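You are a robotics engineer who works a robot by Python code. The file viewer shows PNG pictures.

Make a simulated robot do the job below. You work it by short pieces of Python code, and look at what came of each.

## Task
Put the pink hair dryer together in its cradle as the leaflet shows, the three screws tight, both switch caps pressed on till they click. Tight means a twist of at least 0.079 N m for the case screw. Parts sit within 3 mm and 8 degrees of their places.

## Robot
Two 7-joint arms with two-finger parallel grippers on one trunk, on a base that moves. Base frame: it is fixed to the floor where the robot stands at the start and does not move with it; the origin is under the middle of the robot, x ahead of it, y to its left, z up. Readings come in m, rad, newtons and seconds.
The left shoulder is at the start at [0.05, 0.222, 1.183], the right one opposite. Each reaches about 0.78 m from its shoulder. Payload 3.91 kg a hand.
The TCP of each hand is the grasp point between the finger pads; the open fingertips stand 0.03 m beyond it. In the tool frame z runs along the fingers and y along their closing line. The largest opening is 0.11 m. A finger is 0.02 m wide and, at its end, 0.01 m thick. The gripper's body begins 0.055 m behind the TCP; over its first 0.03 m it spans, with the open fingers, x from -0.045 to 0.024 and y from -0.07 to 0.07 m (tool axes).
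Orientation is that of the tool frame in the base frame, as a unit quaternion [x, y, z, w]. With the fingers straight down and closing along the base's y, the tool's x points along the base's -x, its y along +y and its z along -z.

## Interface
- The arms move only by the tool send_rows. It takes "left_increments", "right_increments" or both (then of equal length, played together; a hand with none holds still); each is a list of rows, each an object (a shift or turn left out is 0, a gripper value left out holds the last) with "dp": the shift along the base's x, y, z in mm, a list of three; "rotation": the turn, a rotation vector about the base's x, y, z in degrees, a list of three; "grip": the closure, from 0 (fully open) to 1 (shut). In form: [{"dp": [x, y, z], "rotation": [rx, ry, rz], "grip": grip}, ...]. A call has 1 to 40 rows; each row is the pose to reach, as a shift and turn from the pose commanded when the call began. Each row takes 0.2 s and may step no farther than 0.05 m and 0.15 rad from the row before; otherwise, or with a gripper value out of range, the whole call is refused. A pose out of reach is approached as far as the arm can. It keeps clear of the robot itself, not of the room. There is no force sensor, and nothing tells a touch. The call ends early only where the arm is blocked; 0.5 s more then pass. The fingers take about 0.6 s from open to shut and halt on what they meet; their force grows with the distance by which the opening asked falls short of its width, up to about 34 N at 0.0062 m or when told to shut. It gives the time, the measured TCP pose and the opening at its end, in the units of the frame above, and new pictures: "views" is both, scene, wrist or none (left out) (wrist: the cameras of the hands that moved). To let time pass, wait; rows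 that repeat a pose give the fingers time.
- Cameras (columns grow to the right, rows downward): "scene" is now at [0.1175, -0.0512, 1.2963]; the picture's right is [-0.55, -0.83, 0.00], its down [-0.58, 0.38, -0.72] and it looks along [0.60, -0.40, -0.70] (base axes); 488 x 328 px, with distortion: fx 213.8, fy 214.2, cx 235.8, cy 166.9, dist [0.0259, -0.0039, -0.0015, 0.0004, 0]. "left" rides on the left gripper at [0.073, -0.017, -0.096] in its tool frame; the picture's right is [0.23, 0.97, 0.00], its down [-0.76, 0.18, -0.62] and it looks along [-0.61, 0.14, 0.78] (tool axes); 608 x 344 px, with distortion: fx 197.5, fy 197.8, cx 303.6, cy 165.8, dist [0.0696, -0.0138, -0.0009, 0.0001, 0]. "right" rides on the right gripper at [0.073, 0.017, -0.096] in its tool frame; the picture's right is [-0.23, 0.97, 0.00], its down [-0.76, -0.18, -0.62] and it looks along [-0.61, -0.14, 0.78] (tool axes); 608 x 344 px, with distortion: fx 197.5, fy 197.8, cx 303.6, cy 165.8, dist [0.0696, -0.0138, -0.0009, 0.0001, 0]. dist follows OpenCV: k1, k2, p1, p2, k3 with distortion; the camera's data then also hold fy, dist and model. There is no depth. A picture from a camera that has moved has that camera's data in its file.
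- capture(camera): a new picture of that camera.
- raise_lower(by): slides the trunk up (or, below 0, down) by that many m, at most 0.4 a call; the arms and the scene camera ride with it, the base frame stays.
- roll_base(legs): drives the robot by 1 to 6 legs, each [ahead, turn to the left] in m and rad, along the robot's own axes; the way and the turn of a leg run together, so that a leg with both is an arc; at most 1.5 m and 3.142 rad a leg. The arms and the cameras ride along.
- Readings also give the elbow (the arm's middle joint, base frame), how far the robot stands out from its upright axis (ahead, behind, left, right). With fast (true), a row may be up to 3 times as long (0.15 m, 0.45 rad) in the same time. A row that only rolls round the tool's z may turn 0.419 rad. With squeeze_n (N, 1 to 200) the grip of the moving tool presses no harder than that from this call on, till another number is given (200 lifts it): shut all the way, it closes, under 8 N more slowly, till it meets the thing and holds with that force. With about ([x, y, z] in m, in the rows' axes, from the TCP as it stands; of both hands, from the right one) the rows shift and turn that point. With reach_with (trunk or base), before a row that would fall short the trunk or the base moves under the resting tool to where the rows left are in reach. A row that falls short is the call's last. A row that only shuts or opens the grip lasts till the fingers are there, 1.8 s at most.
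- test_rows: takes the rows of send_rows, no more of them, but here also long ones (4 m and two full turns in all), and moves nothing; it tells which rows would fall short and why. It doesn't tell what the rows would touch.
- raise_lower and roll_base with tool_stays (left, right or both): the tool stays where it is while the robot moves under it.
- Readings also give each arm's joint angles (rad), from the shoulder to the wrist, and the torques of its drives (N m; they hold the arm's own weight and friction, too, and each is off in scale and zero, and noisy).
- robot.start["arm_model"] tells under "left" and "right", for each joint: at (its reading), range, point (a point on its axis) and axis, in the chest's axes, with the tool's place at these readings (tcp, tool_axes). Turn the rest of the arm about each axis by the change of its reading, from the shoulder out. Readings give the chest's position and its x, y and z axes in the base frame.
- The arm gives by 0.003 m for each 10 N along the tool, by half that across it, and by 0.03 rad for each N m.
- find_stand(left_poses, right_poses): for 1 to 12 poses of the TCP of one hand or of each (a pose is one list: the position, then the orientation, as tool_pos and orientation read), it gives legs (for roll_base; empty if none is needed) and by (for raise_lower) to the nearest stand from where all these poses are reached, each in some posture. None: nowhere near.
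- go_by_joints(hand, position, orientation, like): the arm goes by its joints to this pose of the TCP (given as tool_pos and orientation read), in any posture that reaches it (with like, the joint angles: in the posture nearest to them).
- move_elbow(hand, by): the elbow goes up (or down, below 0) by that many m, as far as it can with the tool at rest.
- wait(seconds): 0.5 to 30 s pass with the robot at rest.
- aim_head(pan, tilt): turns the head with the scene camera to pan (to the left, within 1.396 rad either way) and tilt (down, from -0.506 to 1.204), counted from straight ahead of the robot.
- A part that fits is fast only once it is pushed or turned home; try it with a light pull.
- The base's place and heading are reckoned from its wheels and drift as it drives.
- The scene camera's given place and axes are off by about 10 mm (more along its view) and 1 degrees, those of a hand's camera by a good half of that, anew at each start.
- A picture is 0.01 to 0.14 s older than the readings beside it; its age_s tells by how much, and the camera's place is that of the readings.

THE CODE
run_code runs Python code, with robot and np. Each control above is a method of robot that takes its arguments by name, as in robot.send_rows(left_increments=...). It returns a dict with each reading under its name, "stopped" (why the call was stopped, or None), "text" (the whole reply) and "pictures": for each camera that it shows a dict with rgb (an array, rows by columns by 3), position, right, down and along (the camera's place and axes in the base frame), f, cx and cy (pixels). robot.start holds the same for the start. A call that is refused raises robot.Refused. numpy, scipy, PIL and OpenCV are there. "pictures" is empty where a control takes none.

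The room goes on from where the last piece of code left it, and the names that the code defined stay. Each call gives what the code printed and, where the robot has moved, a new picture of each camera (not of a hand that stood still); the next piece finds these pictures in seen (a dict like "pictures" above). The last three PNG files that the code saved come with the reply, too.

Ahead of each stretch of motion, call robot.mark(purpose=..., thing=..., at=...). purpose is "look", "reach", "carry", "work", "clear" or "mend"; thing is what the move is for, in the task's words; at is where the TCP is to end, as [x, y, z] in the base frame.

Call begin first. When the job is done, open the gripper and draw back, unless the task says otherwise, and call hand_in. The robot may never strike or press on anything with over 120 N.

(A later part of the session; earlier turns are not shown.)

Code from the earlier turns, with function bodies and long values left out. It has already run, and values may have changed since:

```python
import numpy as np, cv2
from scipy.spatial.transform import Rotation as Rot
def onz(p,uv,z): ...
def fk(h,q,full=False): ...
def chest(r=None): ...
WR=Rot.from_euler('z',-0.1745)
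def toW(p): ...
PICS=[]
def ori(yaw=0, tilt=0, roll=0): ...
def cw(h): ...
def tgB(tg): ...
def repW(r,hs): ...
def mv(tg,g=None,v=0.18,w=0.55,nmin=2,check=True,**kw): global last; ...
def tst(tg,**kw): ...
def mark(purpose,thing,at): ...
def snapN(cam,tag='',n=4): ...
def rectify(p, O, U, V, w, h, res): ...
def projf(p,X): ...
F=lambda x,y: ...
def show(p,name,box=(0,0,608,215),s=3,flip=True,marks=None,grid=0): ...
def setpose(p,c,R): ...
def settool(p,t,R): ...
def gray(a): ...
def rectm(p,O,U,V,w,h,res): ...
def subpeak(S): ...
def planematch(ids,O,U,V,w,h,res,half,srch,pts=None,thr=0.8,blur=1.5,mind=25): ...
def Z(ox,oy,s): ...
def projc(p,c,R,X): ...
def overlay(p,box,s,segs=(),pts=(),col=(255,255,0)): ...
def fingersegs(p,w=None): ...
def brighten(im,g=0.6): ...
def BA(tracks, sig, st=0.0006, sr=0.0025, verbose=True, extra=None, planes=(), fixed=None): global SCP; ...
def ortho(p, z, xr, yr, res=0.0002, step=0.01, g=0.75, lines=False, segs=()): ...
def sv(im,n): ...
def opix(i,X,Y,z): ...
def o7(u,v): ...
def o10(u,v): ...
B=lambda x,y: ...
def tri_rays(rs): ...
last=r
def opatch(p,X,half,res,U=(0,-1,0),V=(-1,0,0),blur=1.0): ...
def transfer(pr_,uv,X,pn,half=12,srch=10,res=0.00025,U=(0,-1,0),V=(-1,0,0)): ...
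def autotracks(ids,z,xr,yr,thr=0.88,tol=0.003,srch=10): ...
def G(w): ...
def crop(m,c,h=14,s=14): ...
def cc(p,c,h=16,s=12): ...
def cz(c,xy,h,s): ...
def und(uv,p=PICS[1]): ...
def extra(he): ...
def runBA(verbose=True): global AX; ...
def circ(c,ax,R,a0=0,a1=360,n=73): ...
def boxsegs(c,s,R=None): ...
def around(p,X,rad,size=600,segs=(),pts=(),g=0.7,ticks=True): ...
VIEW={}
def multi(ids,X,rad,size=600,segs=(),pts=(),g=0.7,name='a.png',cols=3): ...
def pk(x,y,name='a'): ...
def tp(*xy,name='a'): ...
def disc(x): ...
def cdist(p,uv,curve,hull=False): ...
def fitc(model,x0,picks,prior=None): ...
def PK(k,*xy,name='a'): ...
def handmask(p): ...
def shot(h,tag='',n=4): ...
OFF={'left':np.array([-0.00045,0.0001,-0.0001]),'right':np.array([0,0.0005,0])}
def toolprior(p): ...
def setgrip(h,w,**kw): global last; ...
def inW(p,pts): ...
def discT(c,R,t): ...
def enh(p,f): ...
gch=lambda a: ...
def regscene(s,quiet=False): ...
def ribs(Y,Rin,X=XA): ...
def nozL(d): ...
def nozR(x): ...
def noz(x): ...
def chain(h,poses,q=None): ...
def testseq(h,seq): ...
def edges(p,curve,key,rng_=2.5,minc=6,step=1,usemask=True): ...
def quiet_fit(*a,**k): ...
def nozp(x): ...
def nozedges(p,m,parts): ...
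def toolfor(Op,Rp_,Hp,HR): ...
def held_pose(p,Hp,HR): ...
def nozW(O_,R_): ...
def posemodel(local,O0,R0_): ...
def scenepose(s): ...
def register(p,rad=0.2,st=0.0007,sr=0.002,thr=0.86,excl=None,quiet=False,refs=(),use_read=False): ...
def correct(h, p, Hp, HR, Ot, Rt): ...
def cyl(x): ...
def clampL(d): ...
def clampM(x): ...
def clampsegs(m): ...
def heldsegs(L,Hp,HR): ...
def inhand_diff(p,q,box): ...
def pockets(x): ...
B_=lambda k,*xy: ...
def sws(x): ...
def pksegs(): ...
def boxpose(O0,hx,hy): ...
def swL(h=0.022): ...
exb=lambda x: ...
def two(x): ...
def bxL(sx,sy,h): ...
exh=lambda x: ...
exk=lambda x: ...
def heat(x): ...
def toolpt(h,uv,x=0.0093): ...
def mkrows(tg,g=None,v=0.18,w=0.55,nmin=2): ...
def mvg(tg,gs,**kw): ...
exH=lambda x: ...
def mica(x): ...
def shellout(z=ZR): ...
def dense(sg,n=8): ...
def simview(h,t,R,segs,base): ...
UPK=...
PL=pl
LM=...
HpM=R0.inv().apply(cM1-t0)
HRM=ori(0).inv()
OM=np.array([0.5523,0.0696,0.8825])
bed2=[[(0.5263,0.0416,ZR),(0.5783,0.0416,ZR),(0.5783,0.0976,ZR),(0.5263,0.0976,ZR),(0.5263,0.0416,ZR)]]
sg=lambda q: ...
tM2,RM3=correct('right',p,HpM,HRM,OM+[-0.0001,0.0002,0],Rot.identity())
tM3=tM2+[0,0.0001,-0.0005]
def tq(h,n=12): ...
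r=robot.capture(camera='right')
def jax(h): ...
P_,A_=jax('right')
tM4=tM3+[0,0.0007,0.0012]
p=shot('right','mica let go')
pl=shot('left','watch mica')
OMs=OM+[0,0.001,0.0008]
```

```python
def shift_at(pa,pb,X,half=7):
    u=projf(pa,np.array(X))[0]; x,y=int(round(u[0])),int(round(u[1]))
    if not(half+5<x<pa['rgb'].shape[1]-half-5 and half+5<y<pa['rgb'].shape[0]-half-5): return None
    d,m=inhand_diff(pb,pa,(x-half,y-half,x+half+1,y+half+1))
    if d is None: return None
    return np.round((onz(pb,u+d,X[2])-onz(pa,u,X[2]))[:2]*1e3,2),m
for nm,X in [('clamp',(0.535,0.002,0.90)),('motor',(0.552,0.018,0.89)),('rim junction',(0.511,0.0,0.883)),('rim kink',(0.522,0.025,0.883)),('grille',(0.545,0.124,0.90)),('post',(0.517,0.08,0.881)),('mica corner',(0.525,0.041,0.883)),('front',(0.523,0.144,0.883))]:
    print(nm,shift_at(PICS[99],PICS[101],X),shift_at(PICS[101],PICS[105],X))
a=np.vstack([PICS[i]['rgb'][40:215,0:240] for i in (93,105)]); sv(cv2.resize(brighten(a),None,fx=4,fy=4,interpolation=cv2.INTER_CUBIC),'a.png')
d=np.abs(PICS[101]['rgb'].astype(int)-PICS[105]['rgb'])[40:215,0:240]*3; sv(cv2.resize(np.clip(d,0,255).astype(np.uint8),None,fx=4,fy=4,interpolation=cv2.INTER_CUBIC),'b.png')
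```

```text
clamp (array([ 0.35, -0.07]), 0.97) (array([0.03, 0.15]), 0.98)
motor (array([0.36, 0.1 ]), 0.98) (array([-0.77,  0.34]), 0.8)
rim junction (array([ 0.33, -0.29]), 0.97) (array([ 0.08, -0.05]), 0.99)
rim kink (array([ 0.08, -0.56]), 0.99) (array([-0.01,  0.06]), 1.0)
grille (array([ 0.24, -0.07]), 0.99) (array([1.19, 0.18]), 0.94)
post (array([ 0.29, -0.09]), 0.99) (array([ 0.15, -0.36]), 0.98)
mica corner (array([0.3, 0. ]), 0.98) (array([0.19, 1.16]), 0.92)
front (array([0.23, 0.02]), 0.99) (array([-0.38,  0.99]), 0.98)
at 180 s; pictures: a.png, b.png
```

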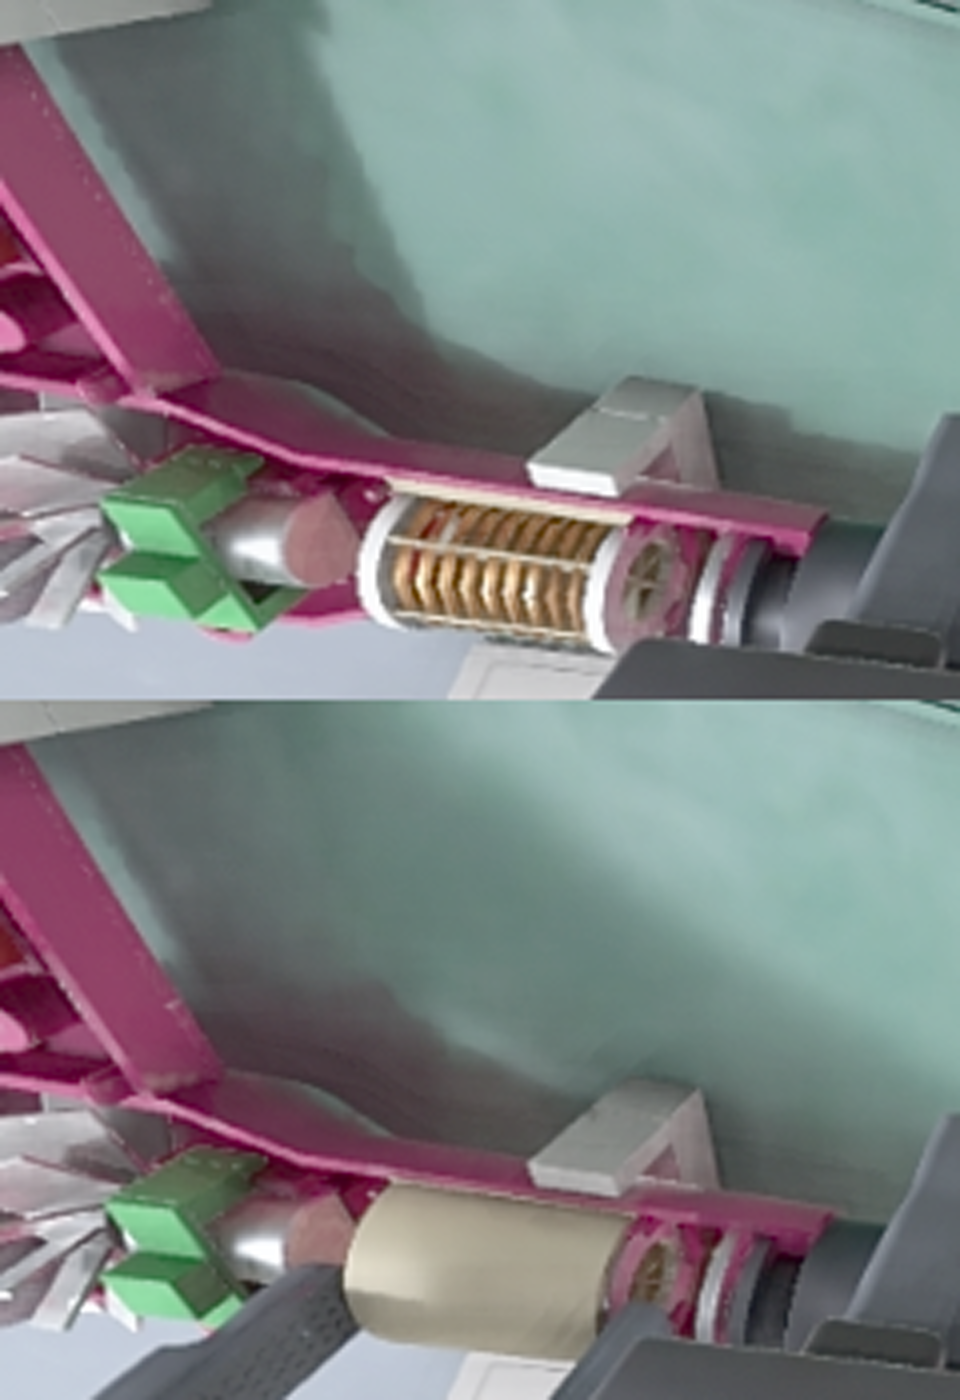

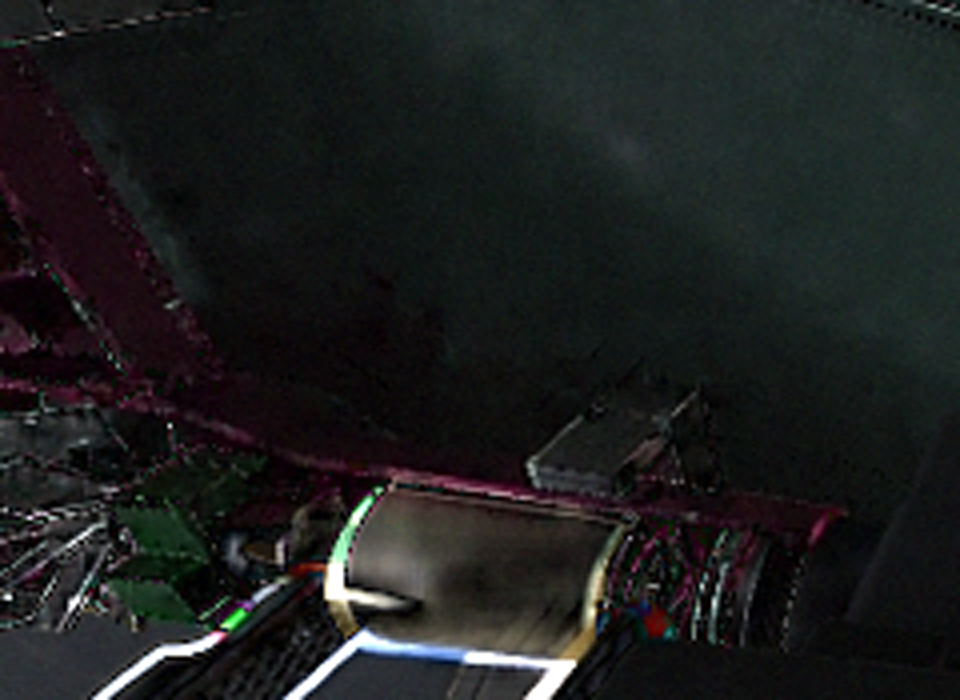

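```python
from matplotlib.path import Path as _P
```

```text
Traceback (most recent call last):
  File "code123", line 1, in <module>
    from matplotlib.path import Path as _P
ModuleNotFoundError: No module named 'matplotlib'
at 180 s; pictures: none, as the robot has not moved
```

```python
def lk(pa,pb,mask=None,n=200,win=13,q=0.02):
    g=lambda a:(np.sqrt(cv2.GaussianBlur(a['rgb'].astype(np.float32),(0,0),0.7)/255)*255)
    A,B=g(pa),g(pb); ga=A.mean(2).astype(np.uint8)
    if 'mask' not in pa and pa['cam']!='scene': pa['mask']=handmask(pa)
    m=(pa['mask'].astype(np.uint8) if pa['cam']!='scene' else np.ones(ga.shape,np.uint8)) if mask is None else mask
    pts=cv2.goodFeaturesToTrack(ga,n,q,6,mask=m,blockSize=5)[:,0]; out=[]
    for u in pts:
        x,y=int(u[0]),int(u[1]); h=win//2
        if not(h+5<x<ga.shape[1]-h-6 and h+5<y<ga.shape[0]-h-6): continue
        d,mx=inhand_diff(pb,pa,(x-h,y-h,x+h+1,y+h+1))
        if d is not None and mx>0.9: out.append((x,y,*d))
    return np.array(out)
def showflow(pa,F,sc=3,k=25):
    im=cv2.resize(brighten(pa['rgb']),None,fx=sc,fy=sc,interpolation=cv2.INTER_CUBIC)
    for x,y,dx,dy in F:
        a=(int((x+.5)*sc),int((y+.5)*sc)); cv2.circle(im,a,2,(255,255,0),-1); cv2.line(im,a,(int(a[0]+dx*k),int(a[1]+dy*k)),(0,255,255),2)
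    return im
s2=snapN('scene','after mica')
F=lk(PICS[99],PICS[105]); sv(showflow(PICS[99],F),'a.png')
F2=lk(PICS[100],PICS[102]); sv(showflow(PICS[100],F2,k=15),'b.png')
```

```text
pic 106 scene after mica
at 180 s; pictures: a.png, b.png
```

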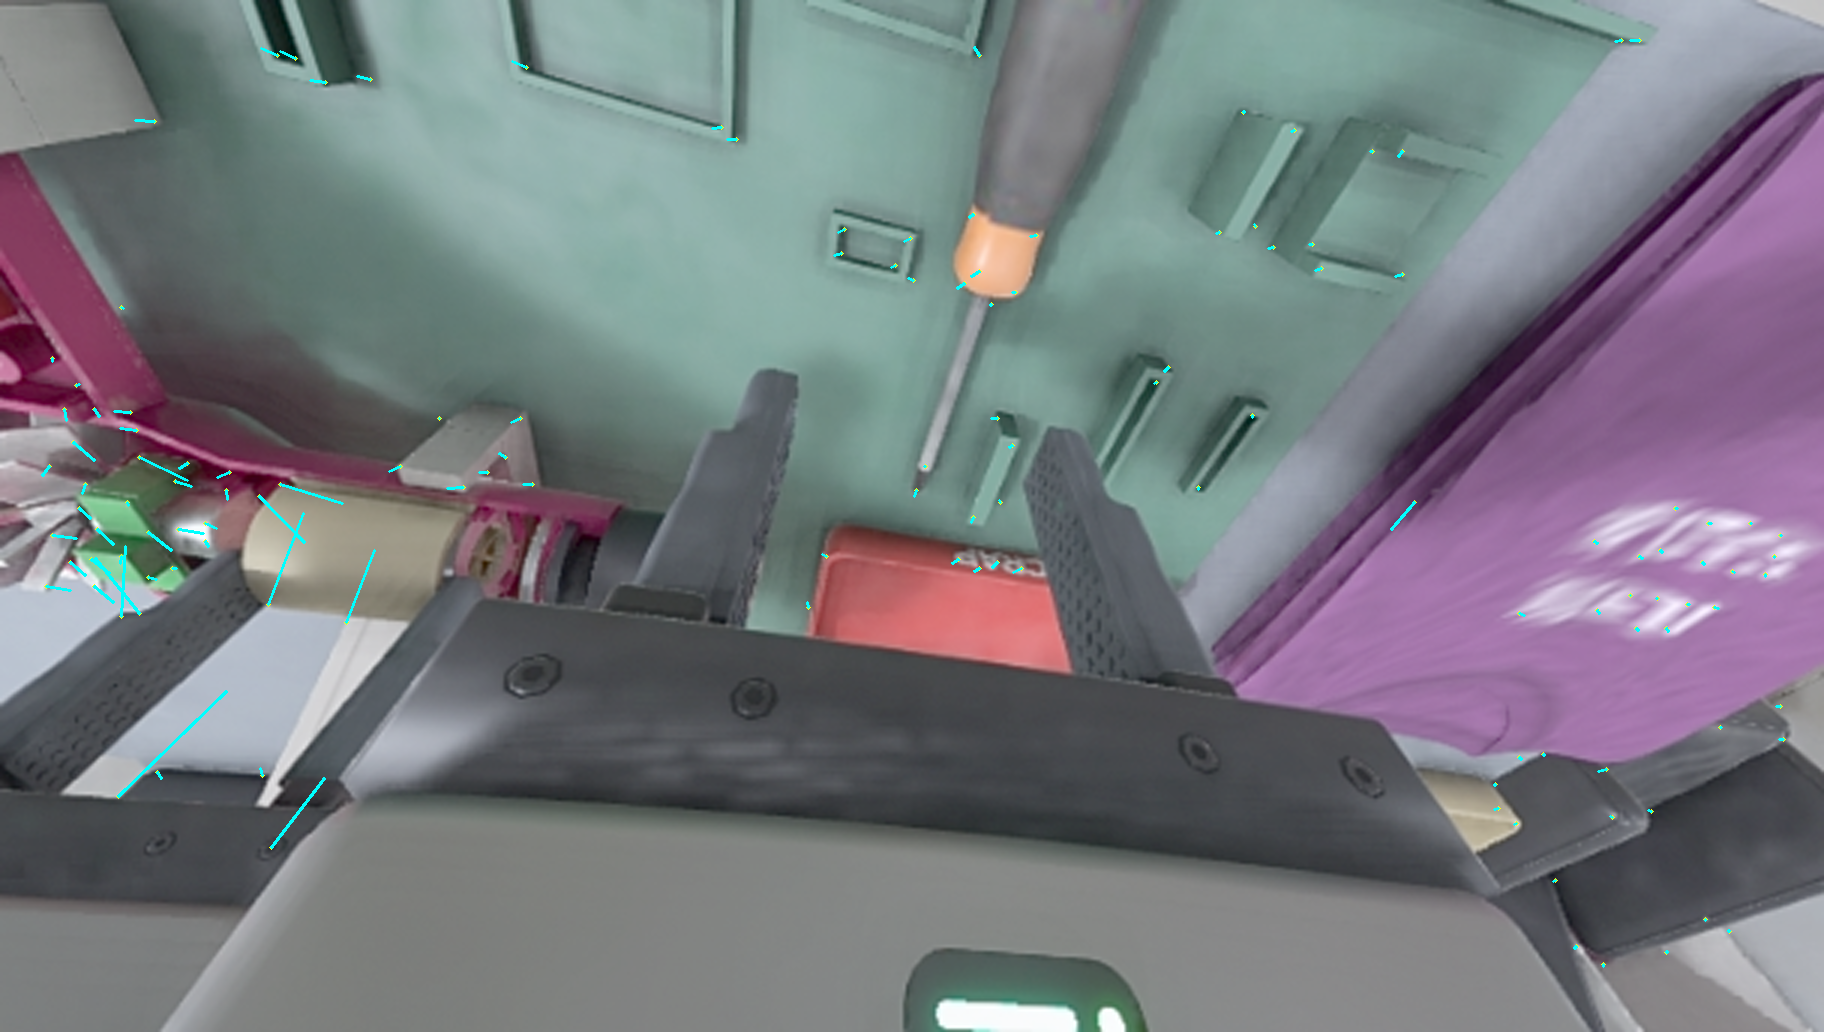

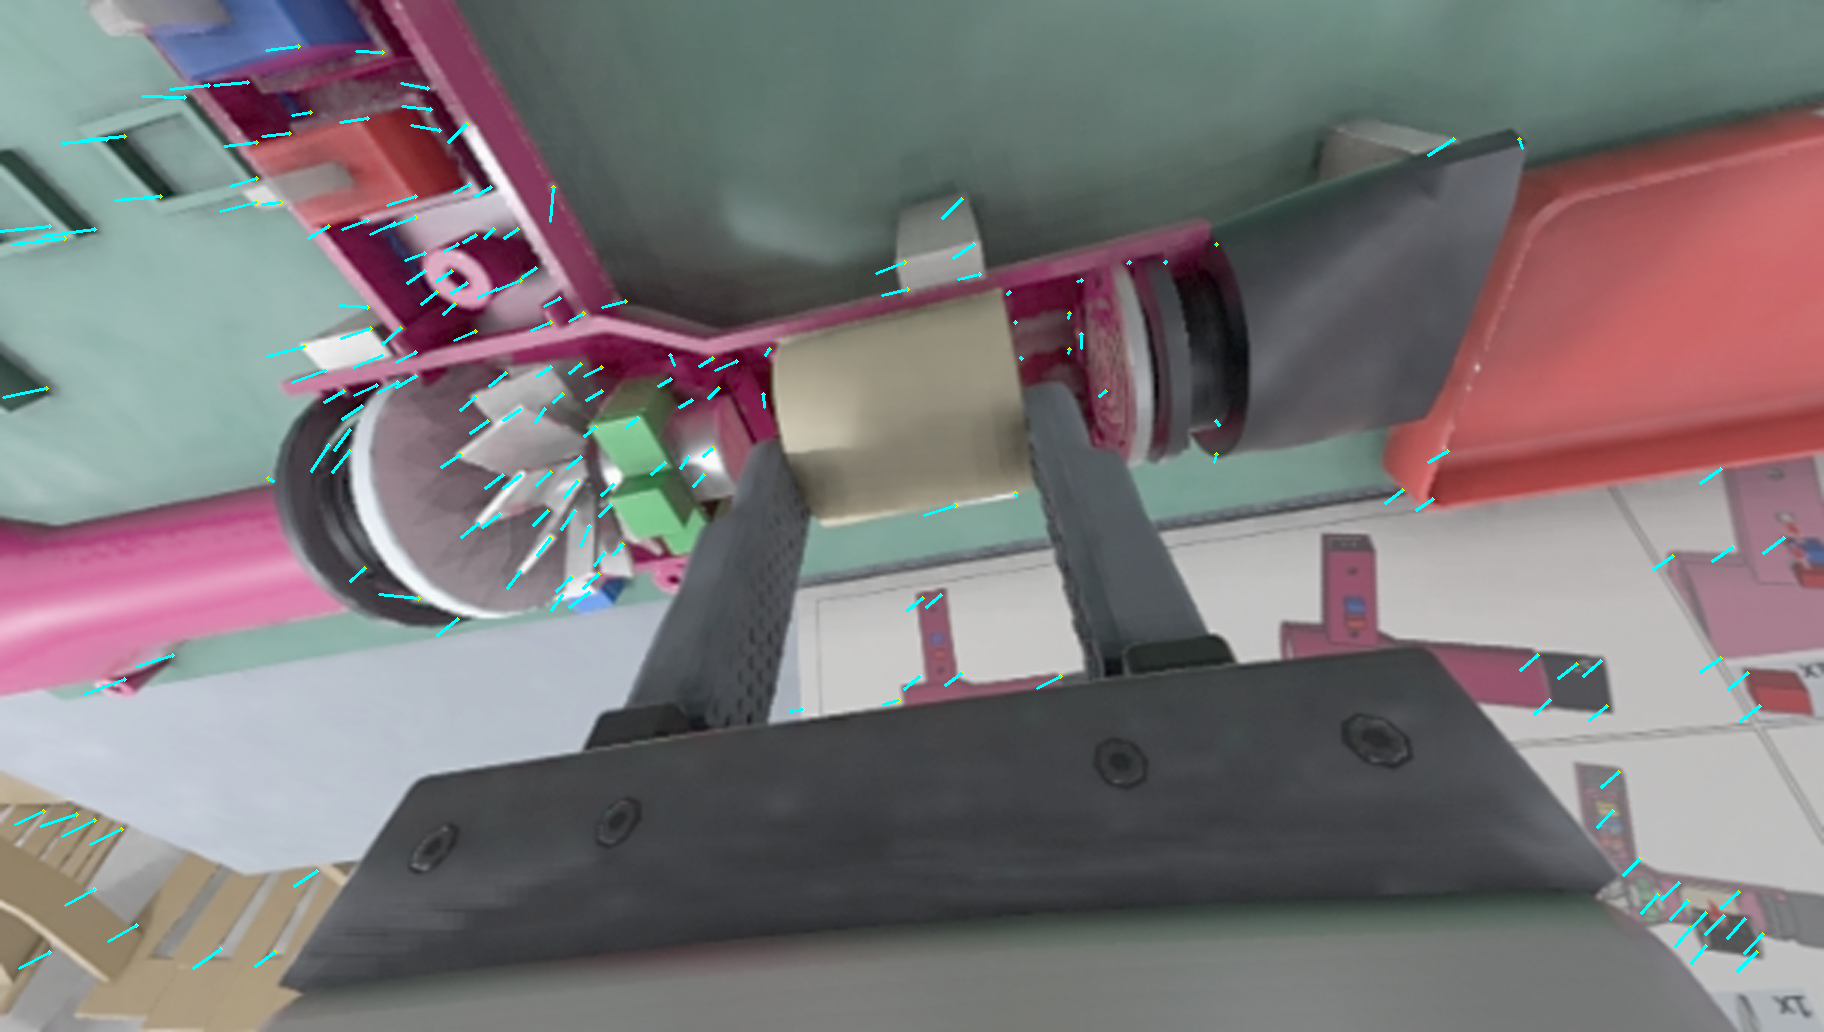

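```python
tPass=np.array([0.498,-0.0235,0.965])
mark('clear','mica sleeve',tPass)
mv({'right':[(tM4+[0,0,0.04],RM3,0.1),(tPass,ori(0))]},g={'right':G(0.068)})
p=shot('right','over handle'); PH=p
t_,R_=toolprior(p)
register(p,refs=[PICS[59],PICS[51]],excl=exk)
pts=[(0.4035,-0.024,0.883),(0.4953,-0.0248,0.884),(0.6003,-0.025,0.8815),(0.4729,-0.0243,0.9093),(0.4487,-0.0243,0.9093)]
multi([p['id']],(0.46,-0.024,0.885),0.09,1000,segs=dense(shellout()),pts=pts)
sv(cv2.resize(brighten(p['rgb']),None,fx=3,fy=3,interpolation=cv2.INTER_CUBIC),'b.png')
pl=shot('left','watch mica'); settool(pl,*PL['T'])
multi([pl['id']],OM+[0,0,0.01],0.055,800,name='c.png')
```

```text
t 181.8 stopped None
  right [ 0.4962 -0.0223  0.9657] err mm [-1.8  1.2  0.7] deg [0.08 0.35 0.13] w 0.068 
    q [1.517, 0.326, -1.597, 1.641, 1.524, -1.531, 1.318] tq [14.15, -1.01, 6.13, -0.53, 0.1, -0.06, -0.04]
pic 107 right over handle
reg 107 n 10 3 med 0.19 0.02 T-cmd mm [-0.34 -0.49  0.62] deg [0.1  0.23 0.08]
pic 108 left watch mica
at 182 s; pictures: scene, right, a.png, b.png, c.png
```

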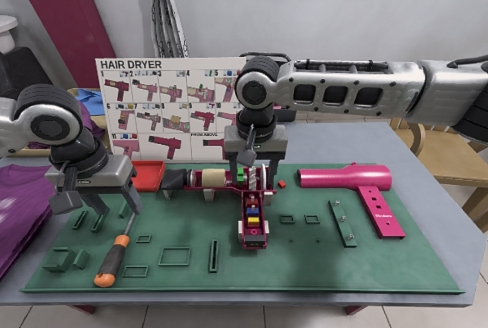

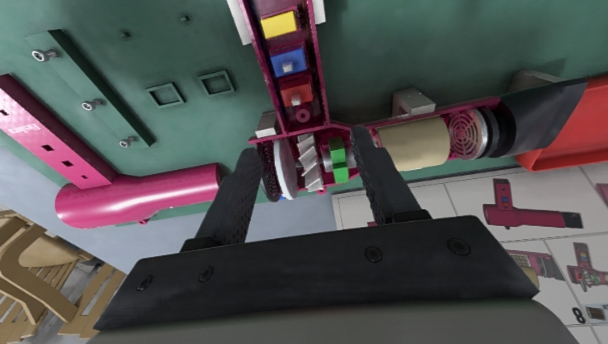

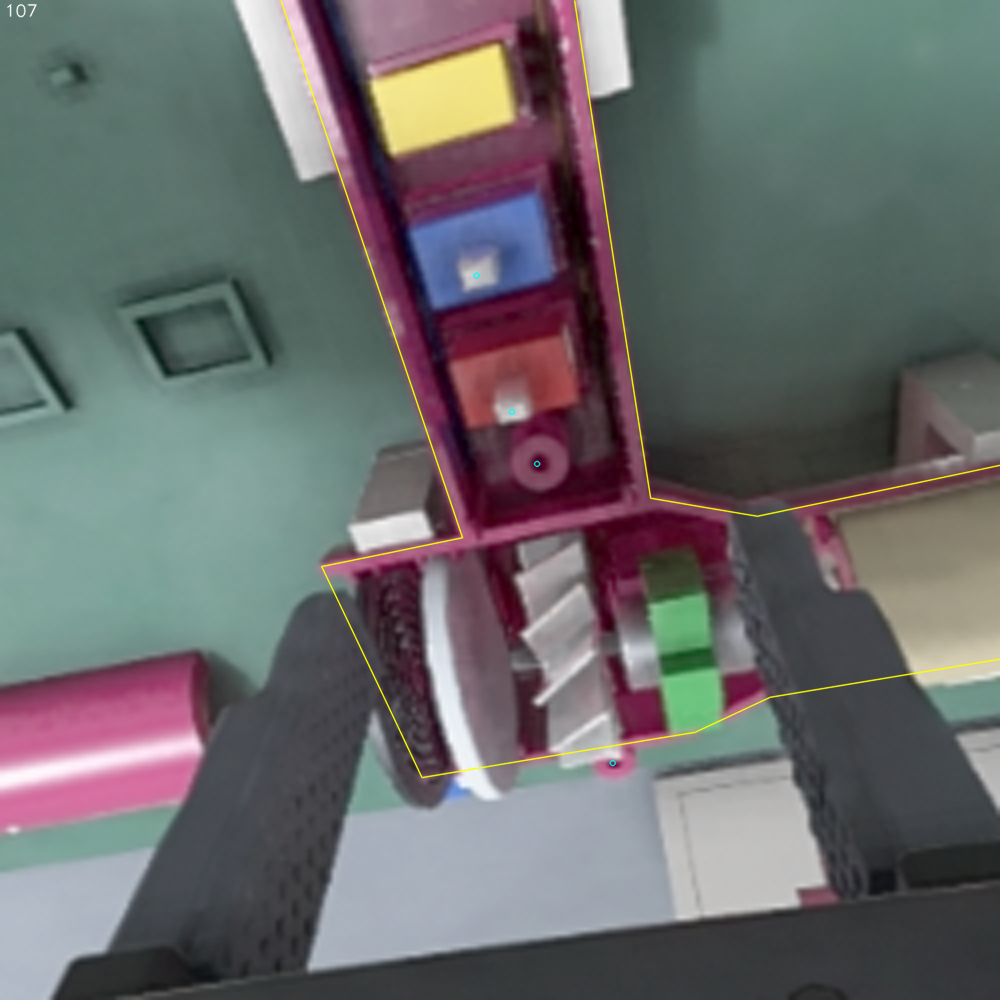

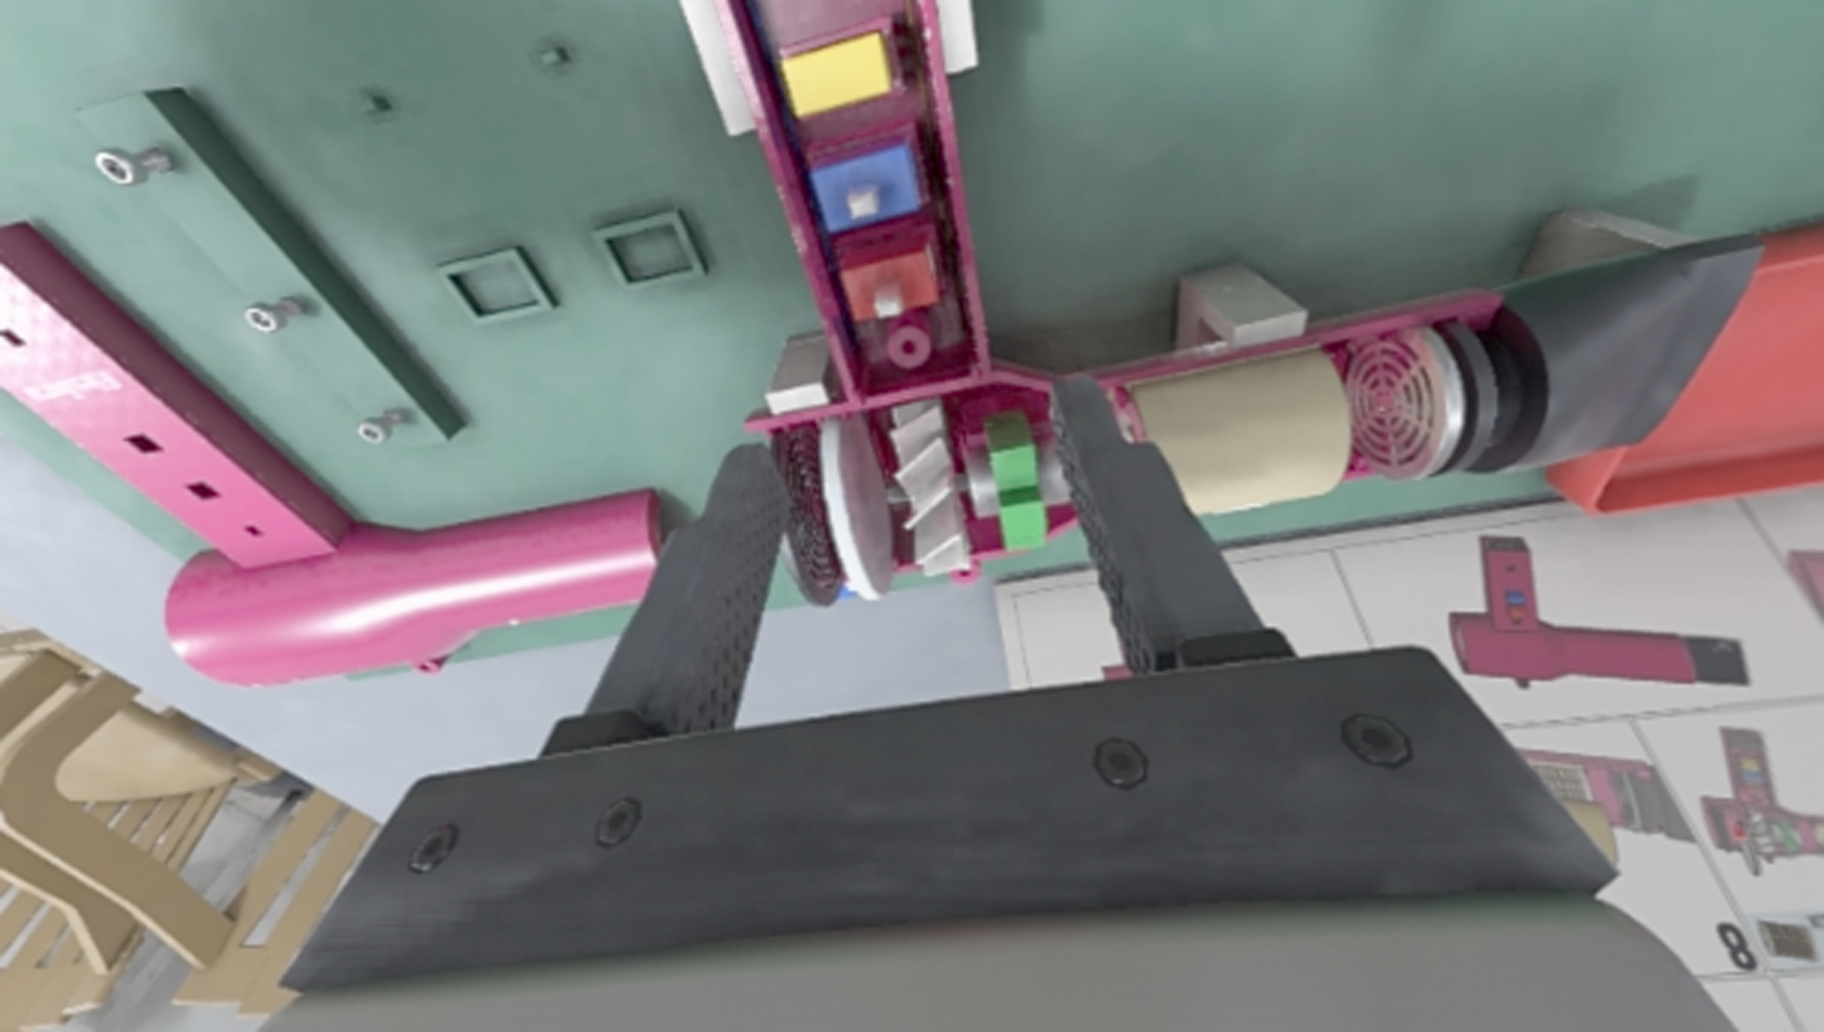

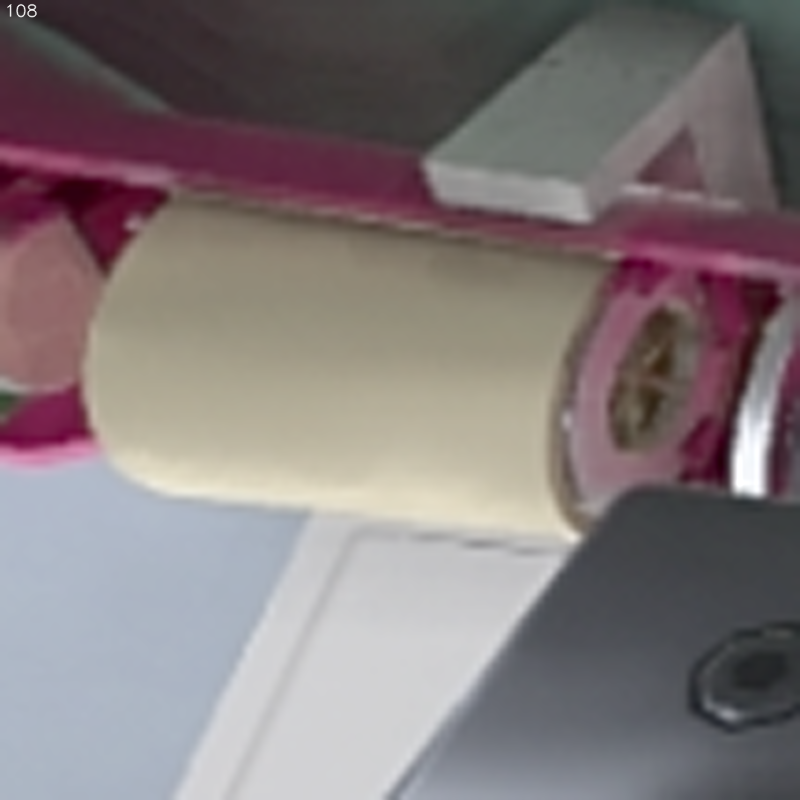

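```python
p=PH
def views(p,Xs,rad,size=450,cols=4,name='a.png',segs=(),pts=(),g=0.6):
    ims=[];vs=[]
    for k,X in enumerate(Xs):
        q=p[k] if isinstance(p,list) else p
        im,v=around(q,X,rad,size,segs,pts,g); ims.append(im); vs.append(v)
    while len(ims)%cols: ims.append(np.zeros_like(ims[0]))
    sv(np.vstack([np.hstack(ims[k:k+cols]) for k in range(0,len(ims),cols)]),name); VIEW[name[0]]=(vs,size,cols)
Xs=[(0.4487,-0.0243,0.905),(0.4729,-0.0243,0.905),(0.4953,-0.0248,0.884),(0.6003,-0.025,0.883),(0.511,-0.086,0.883),(0.511,-0.048,0.883),(0.511,0,0.883),(0.522,0.1446,0.883)]
views(p,Xs,0.014)
sv(ortho(p,0.8832,(0.40,0.62),(-0.10,0.16),res=0.00016,g=0.6),'b.png')
```

```text
at 182 s; pictures: a.png, b.png
```

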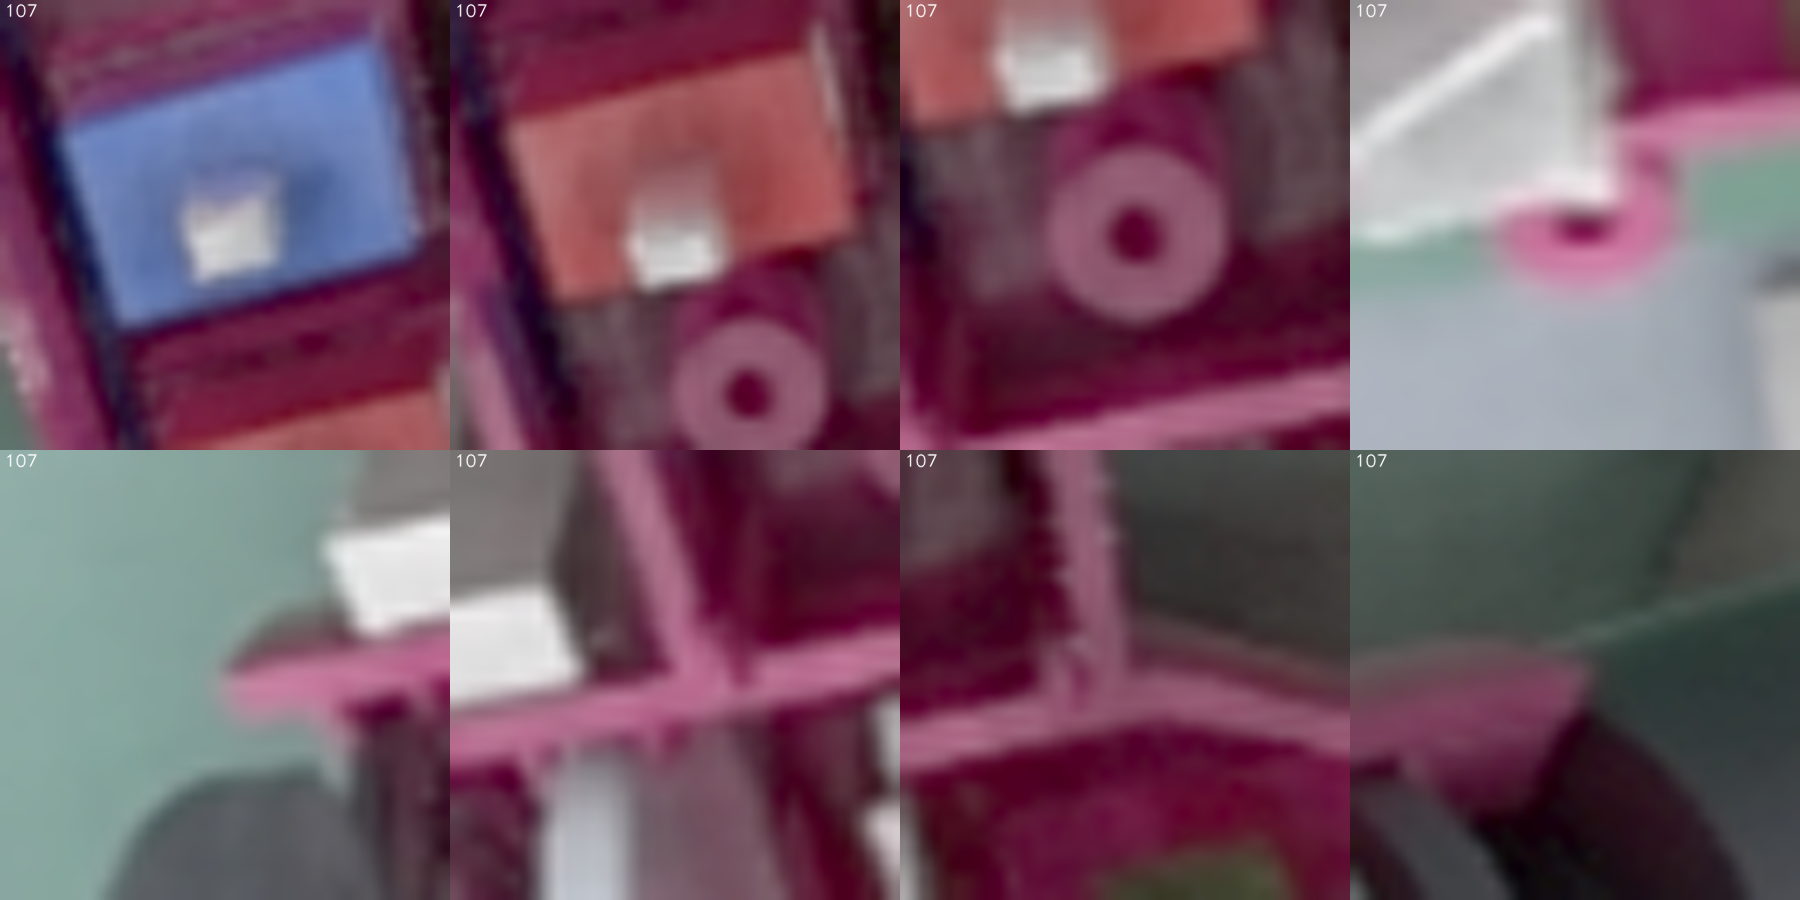

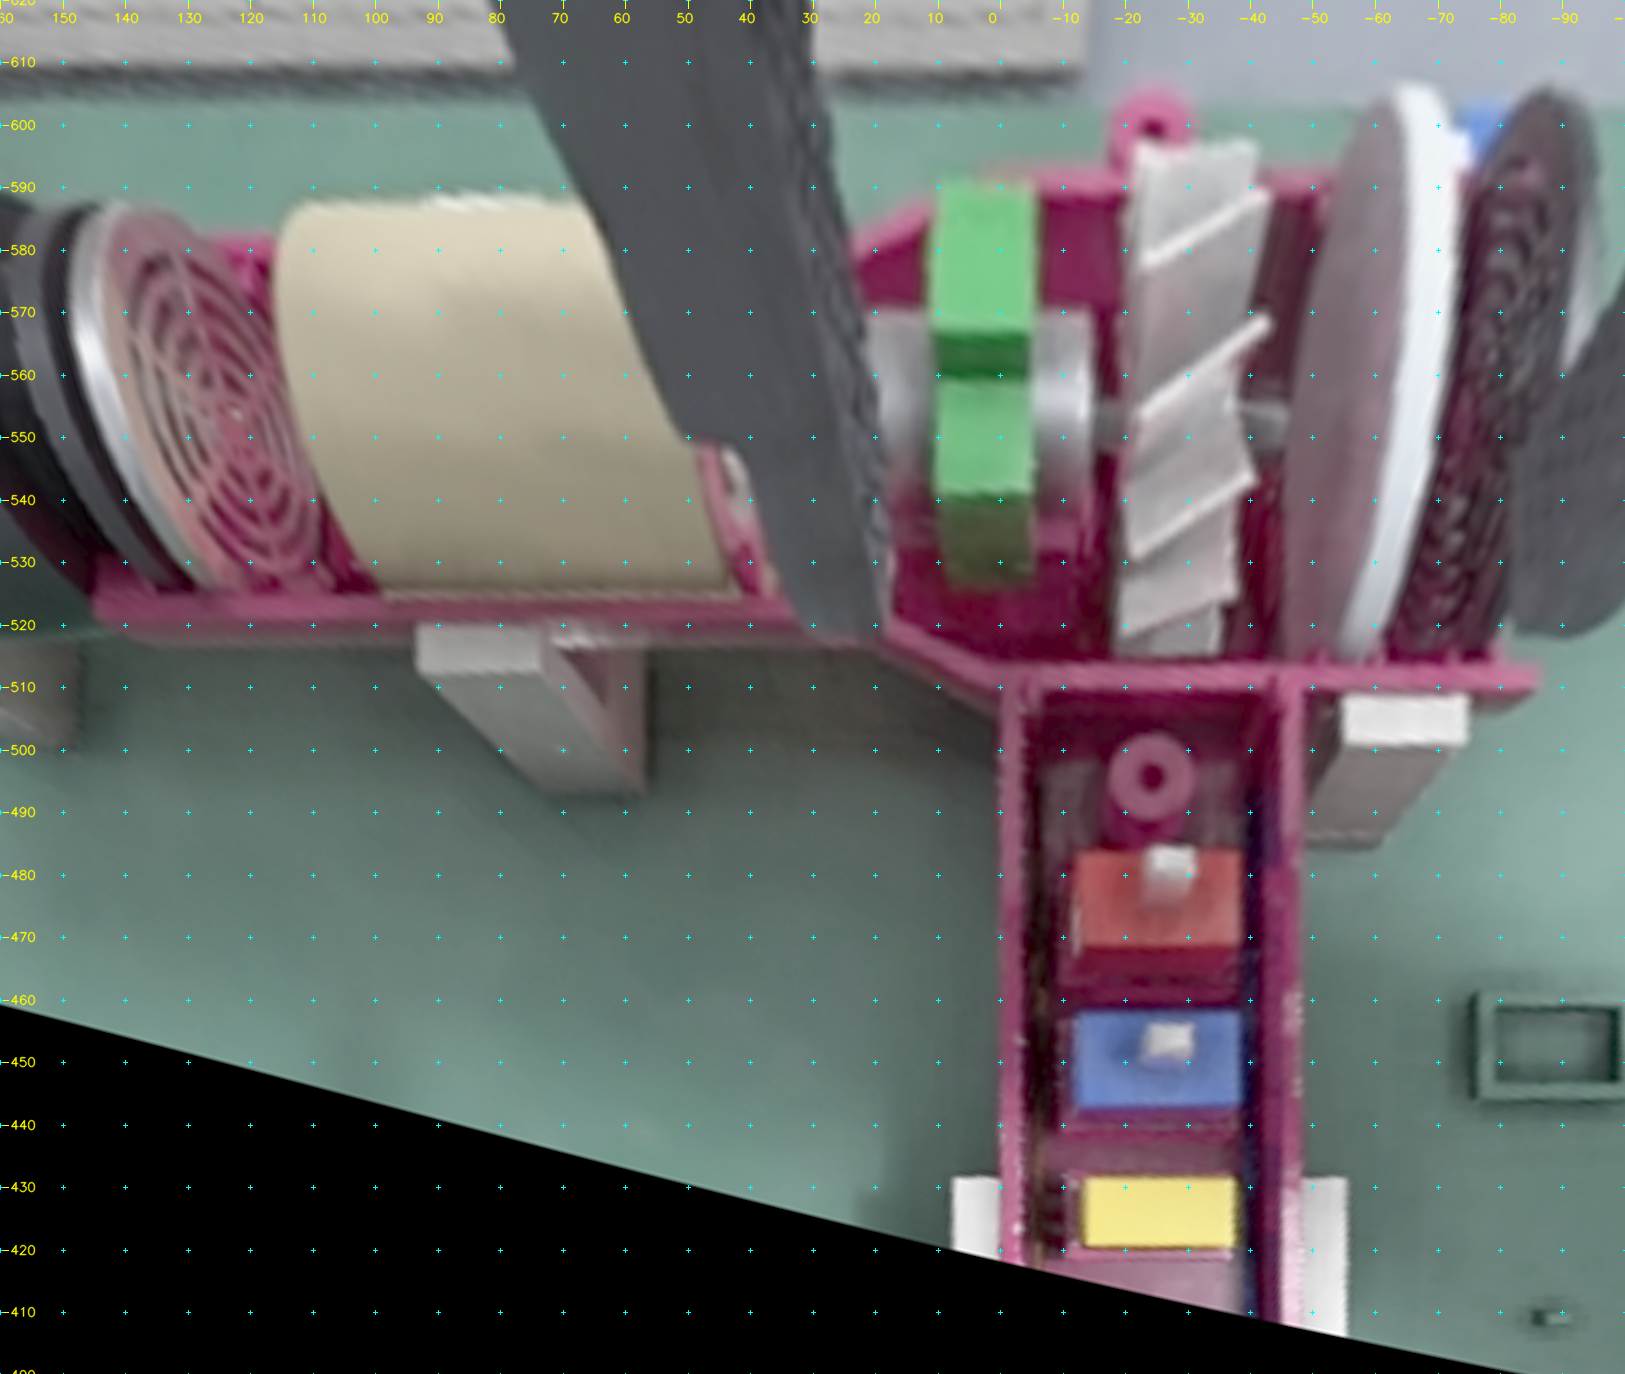

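```python
LS={}
for k,xy,z in [('blue',(232,238),0.9095),('red',(676,255),0.9095),('h2',(1137,233),0.8835),('lug',(1585,228),0.883),('rearN',(218,675),0.8832),('frontN',(1595,662),0.8832)]:
    q,uv=pk(*xy); LS[k]=onz(q,uv,z); print(k,np.round(LS[k]*1e3,1))
# upper shell local model; origin at hole h2 on the parting plane
def ushell(x=None):
    H=0.0168
    L={'h1':np.array([-0.092,0,H]),'blue':np.array([-0.047,0,H]),'red':np.array([-0.023,0,H]),'h2':np.array([0,0,H]),'lug':np.array([0.1038,0,H+0.0003]),
       'eR':np.array([-0.121,-0.0238,H]),'eL':np.array([-0.121,0.0238,H]),'eLb':np.array([-0.121,0.0238,0]),'jR':np.array([0.018,-0.0238,H]),'jL':np.array([0.018,0.0238,H]),
       'rearNb':np.array([0.0148,-0.0618,0]),'frontNb':np.array([0.026,0.1688,0])}
    return L
LU=ushell(); OU0=np.array([0.5327,-0.3327,0.8323])
xU=fitc(posemodel(LU,OU0,Rot.identity()),np.zeros(6),[a for a in UPK if a[0] in LU],[3,3,1,.3,.3,1])
OU=OU0+xU[:3]/1000; RU=Rot.from_rotvec(np.radians(xU[3:]))
tU=OU+[0.0015,0,0.0168-0.0135+0.03]-OFF['right']; print(tU)
mark('reach','upper shell',tU)
mv({'right':[(np.array([0.52,-0.20,0.965]),ori(0)),(tU+[0,0,0.075],ori(xU[5])),(tU,ori(xU[5]),0.08)]})
p=shot('right','at upper shell')
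def usegs(O,R):
    H=0.0168; f=lambda a:O+R.apply(np.array(a,float))
    sq=lambda x,a,b,z:f([(x-a,-b,z),(x+a,-b,z),(x+a,b,z),(x-a,b,z),(x-a,-b,z)])
    return dense([f([(0.018,-0.0238,H),(-0.121,-0.0238,H),(-0.121,0.0238,H),(0.018,0.0238,H)]),f([(0.0148,-0.0238,0),(0.0148,-0.0618,0)]),f([(-0.121,0.0238,0),(0.0148,0.0238,0),(0.026,0.047,0),(0.026,0.1688,0)])])+[sq(-0.092,.0025,.0025,H),sq(0,.0025,.0025,H),sq(-0.047,.003,.0045,H),sq(-0.023,.003,.0045,H),f(circ((0.1038,0,H),(0,0,1),0.007)),f(circ((0.0563,0.1688,0),(0,1,0),0.0303,0,180)),f(circ((0.0558,-0.0618,0),(0,1,0),0.041,0,180))]
q=dict(p); q['rgb']=brighten(p['rgb']); sv(overlay(q,(0,0,608,344),3,usegs(OU,RU)+fingersegs(p,0.068)),'a.png')
```

```text
blue [448.5 -23.8 909.5]
red [472.8 -24.1 909.5]
h2 [495.4 -24.1 883.5]
lug [599.7 -24.5 883. ]
rearN [509.7 -86.2 883.2]
frontN [521.  145.2 883.2]
fit [ 0.17  0.27  0.04  0.08 -0.23 -0.07] sd [0.07 0.09 0.09 0.11 0.06 0.05] 
 res px [ 0.8  0.1  0.5 -0.8  0.4 -0.3  1.   0.2 -0.3  0.3  0.6  0.3  0.6 -0.3  0.4 -0.  -0.2  0.2  1.   0.3 -0.5  0.5  0.6 -0.   0.3 -0.6  0.2  0.1 -0.2
 -0.2  0.9  0.2  0.8  0.3  0.5 -0.4  0.3 -0.1 -0.2 -0.4  1.   0.3  0.  -0.  -0.3 -0.6 -0.3  0.7 -0.9  0.4  0.5 -0.  -0.1  1.4 -0.6  1.3 -0.7  1.3
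 -0.8  1.2  1.   0.2  1.1 -0.3  0.8 -0.1  1.6  0.4 -0.1  0.3  0.4 -0.3  0.1 -0.4 -0.2 -0.2 -1.9 -0.   0.3  0.1  0.4 -0.  -1.5 -0.5  0.4  0.4 -0.1
  0.6  0.6  1.1  0.8 -0.   0.3 -0.7 -0.5 -0.8  0.2  0.9 -0.3  0.4 -0.7 -0.3  0.2  0.9 -0.6  0.1  0.6 -0.2  0.6 -0.6  1.2 -0.4 -0.3 -1.1  0.1 -0.4
 -1.1 -0.6 -1.  -1.1 -1.3  0.2 -0.6 -0.1 -1.   0.2  1.6  0.7]
[ 0.5344 -0.3329  0.8656]
t 185.4 stopped None
  right [ 0.5326 -0.3324  0.8659] err mm [-1.8  0.6  0.3] deg [0.08 0.35 0.31] w 0.068 
    q [1.326, 1.005, -1.646, 1.538, 1.45, -1.293, 0.553] tq [11.8, 1.92, 5.69, 0.48, -0.1, 0.09, 0.03]
pic 109 right at upper shell
at 185 s; pictures: scene, right, a.png
```

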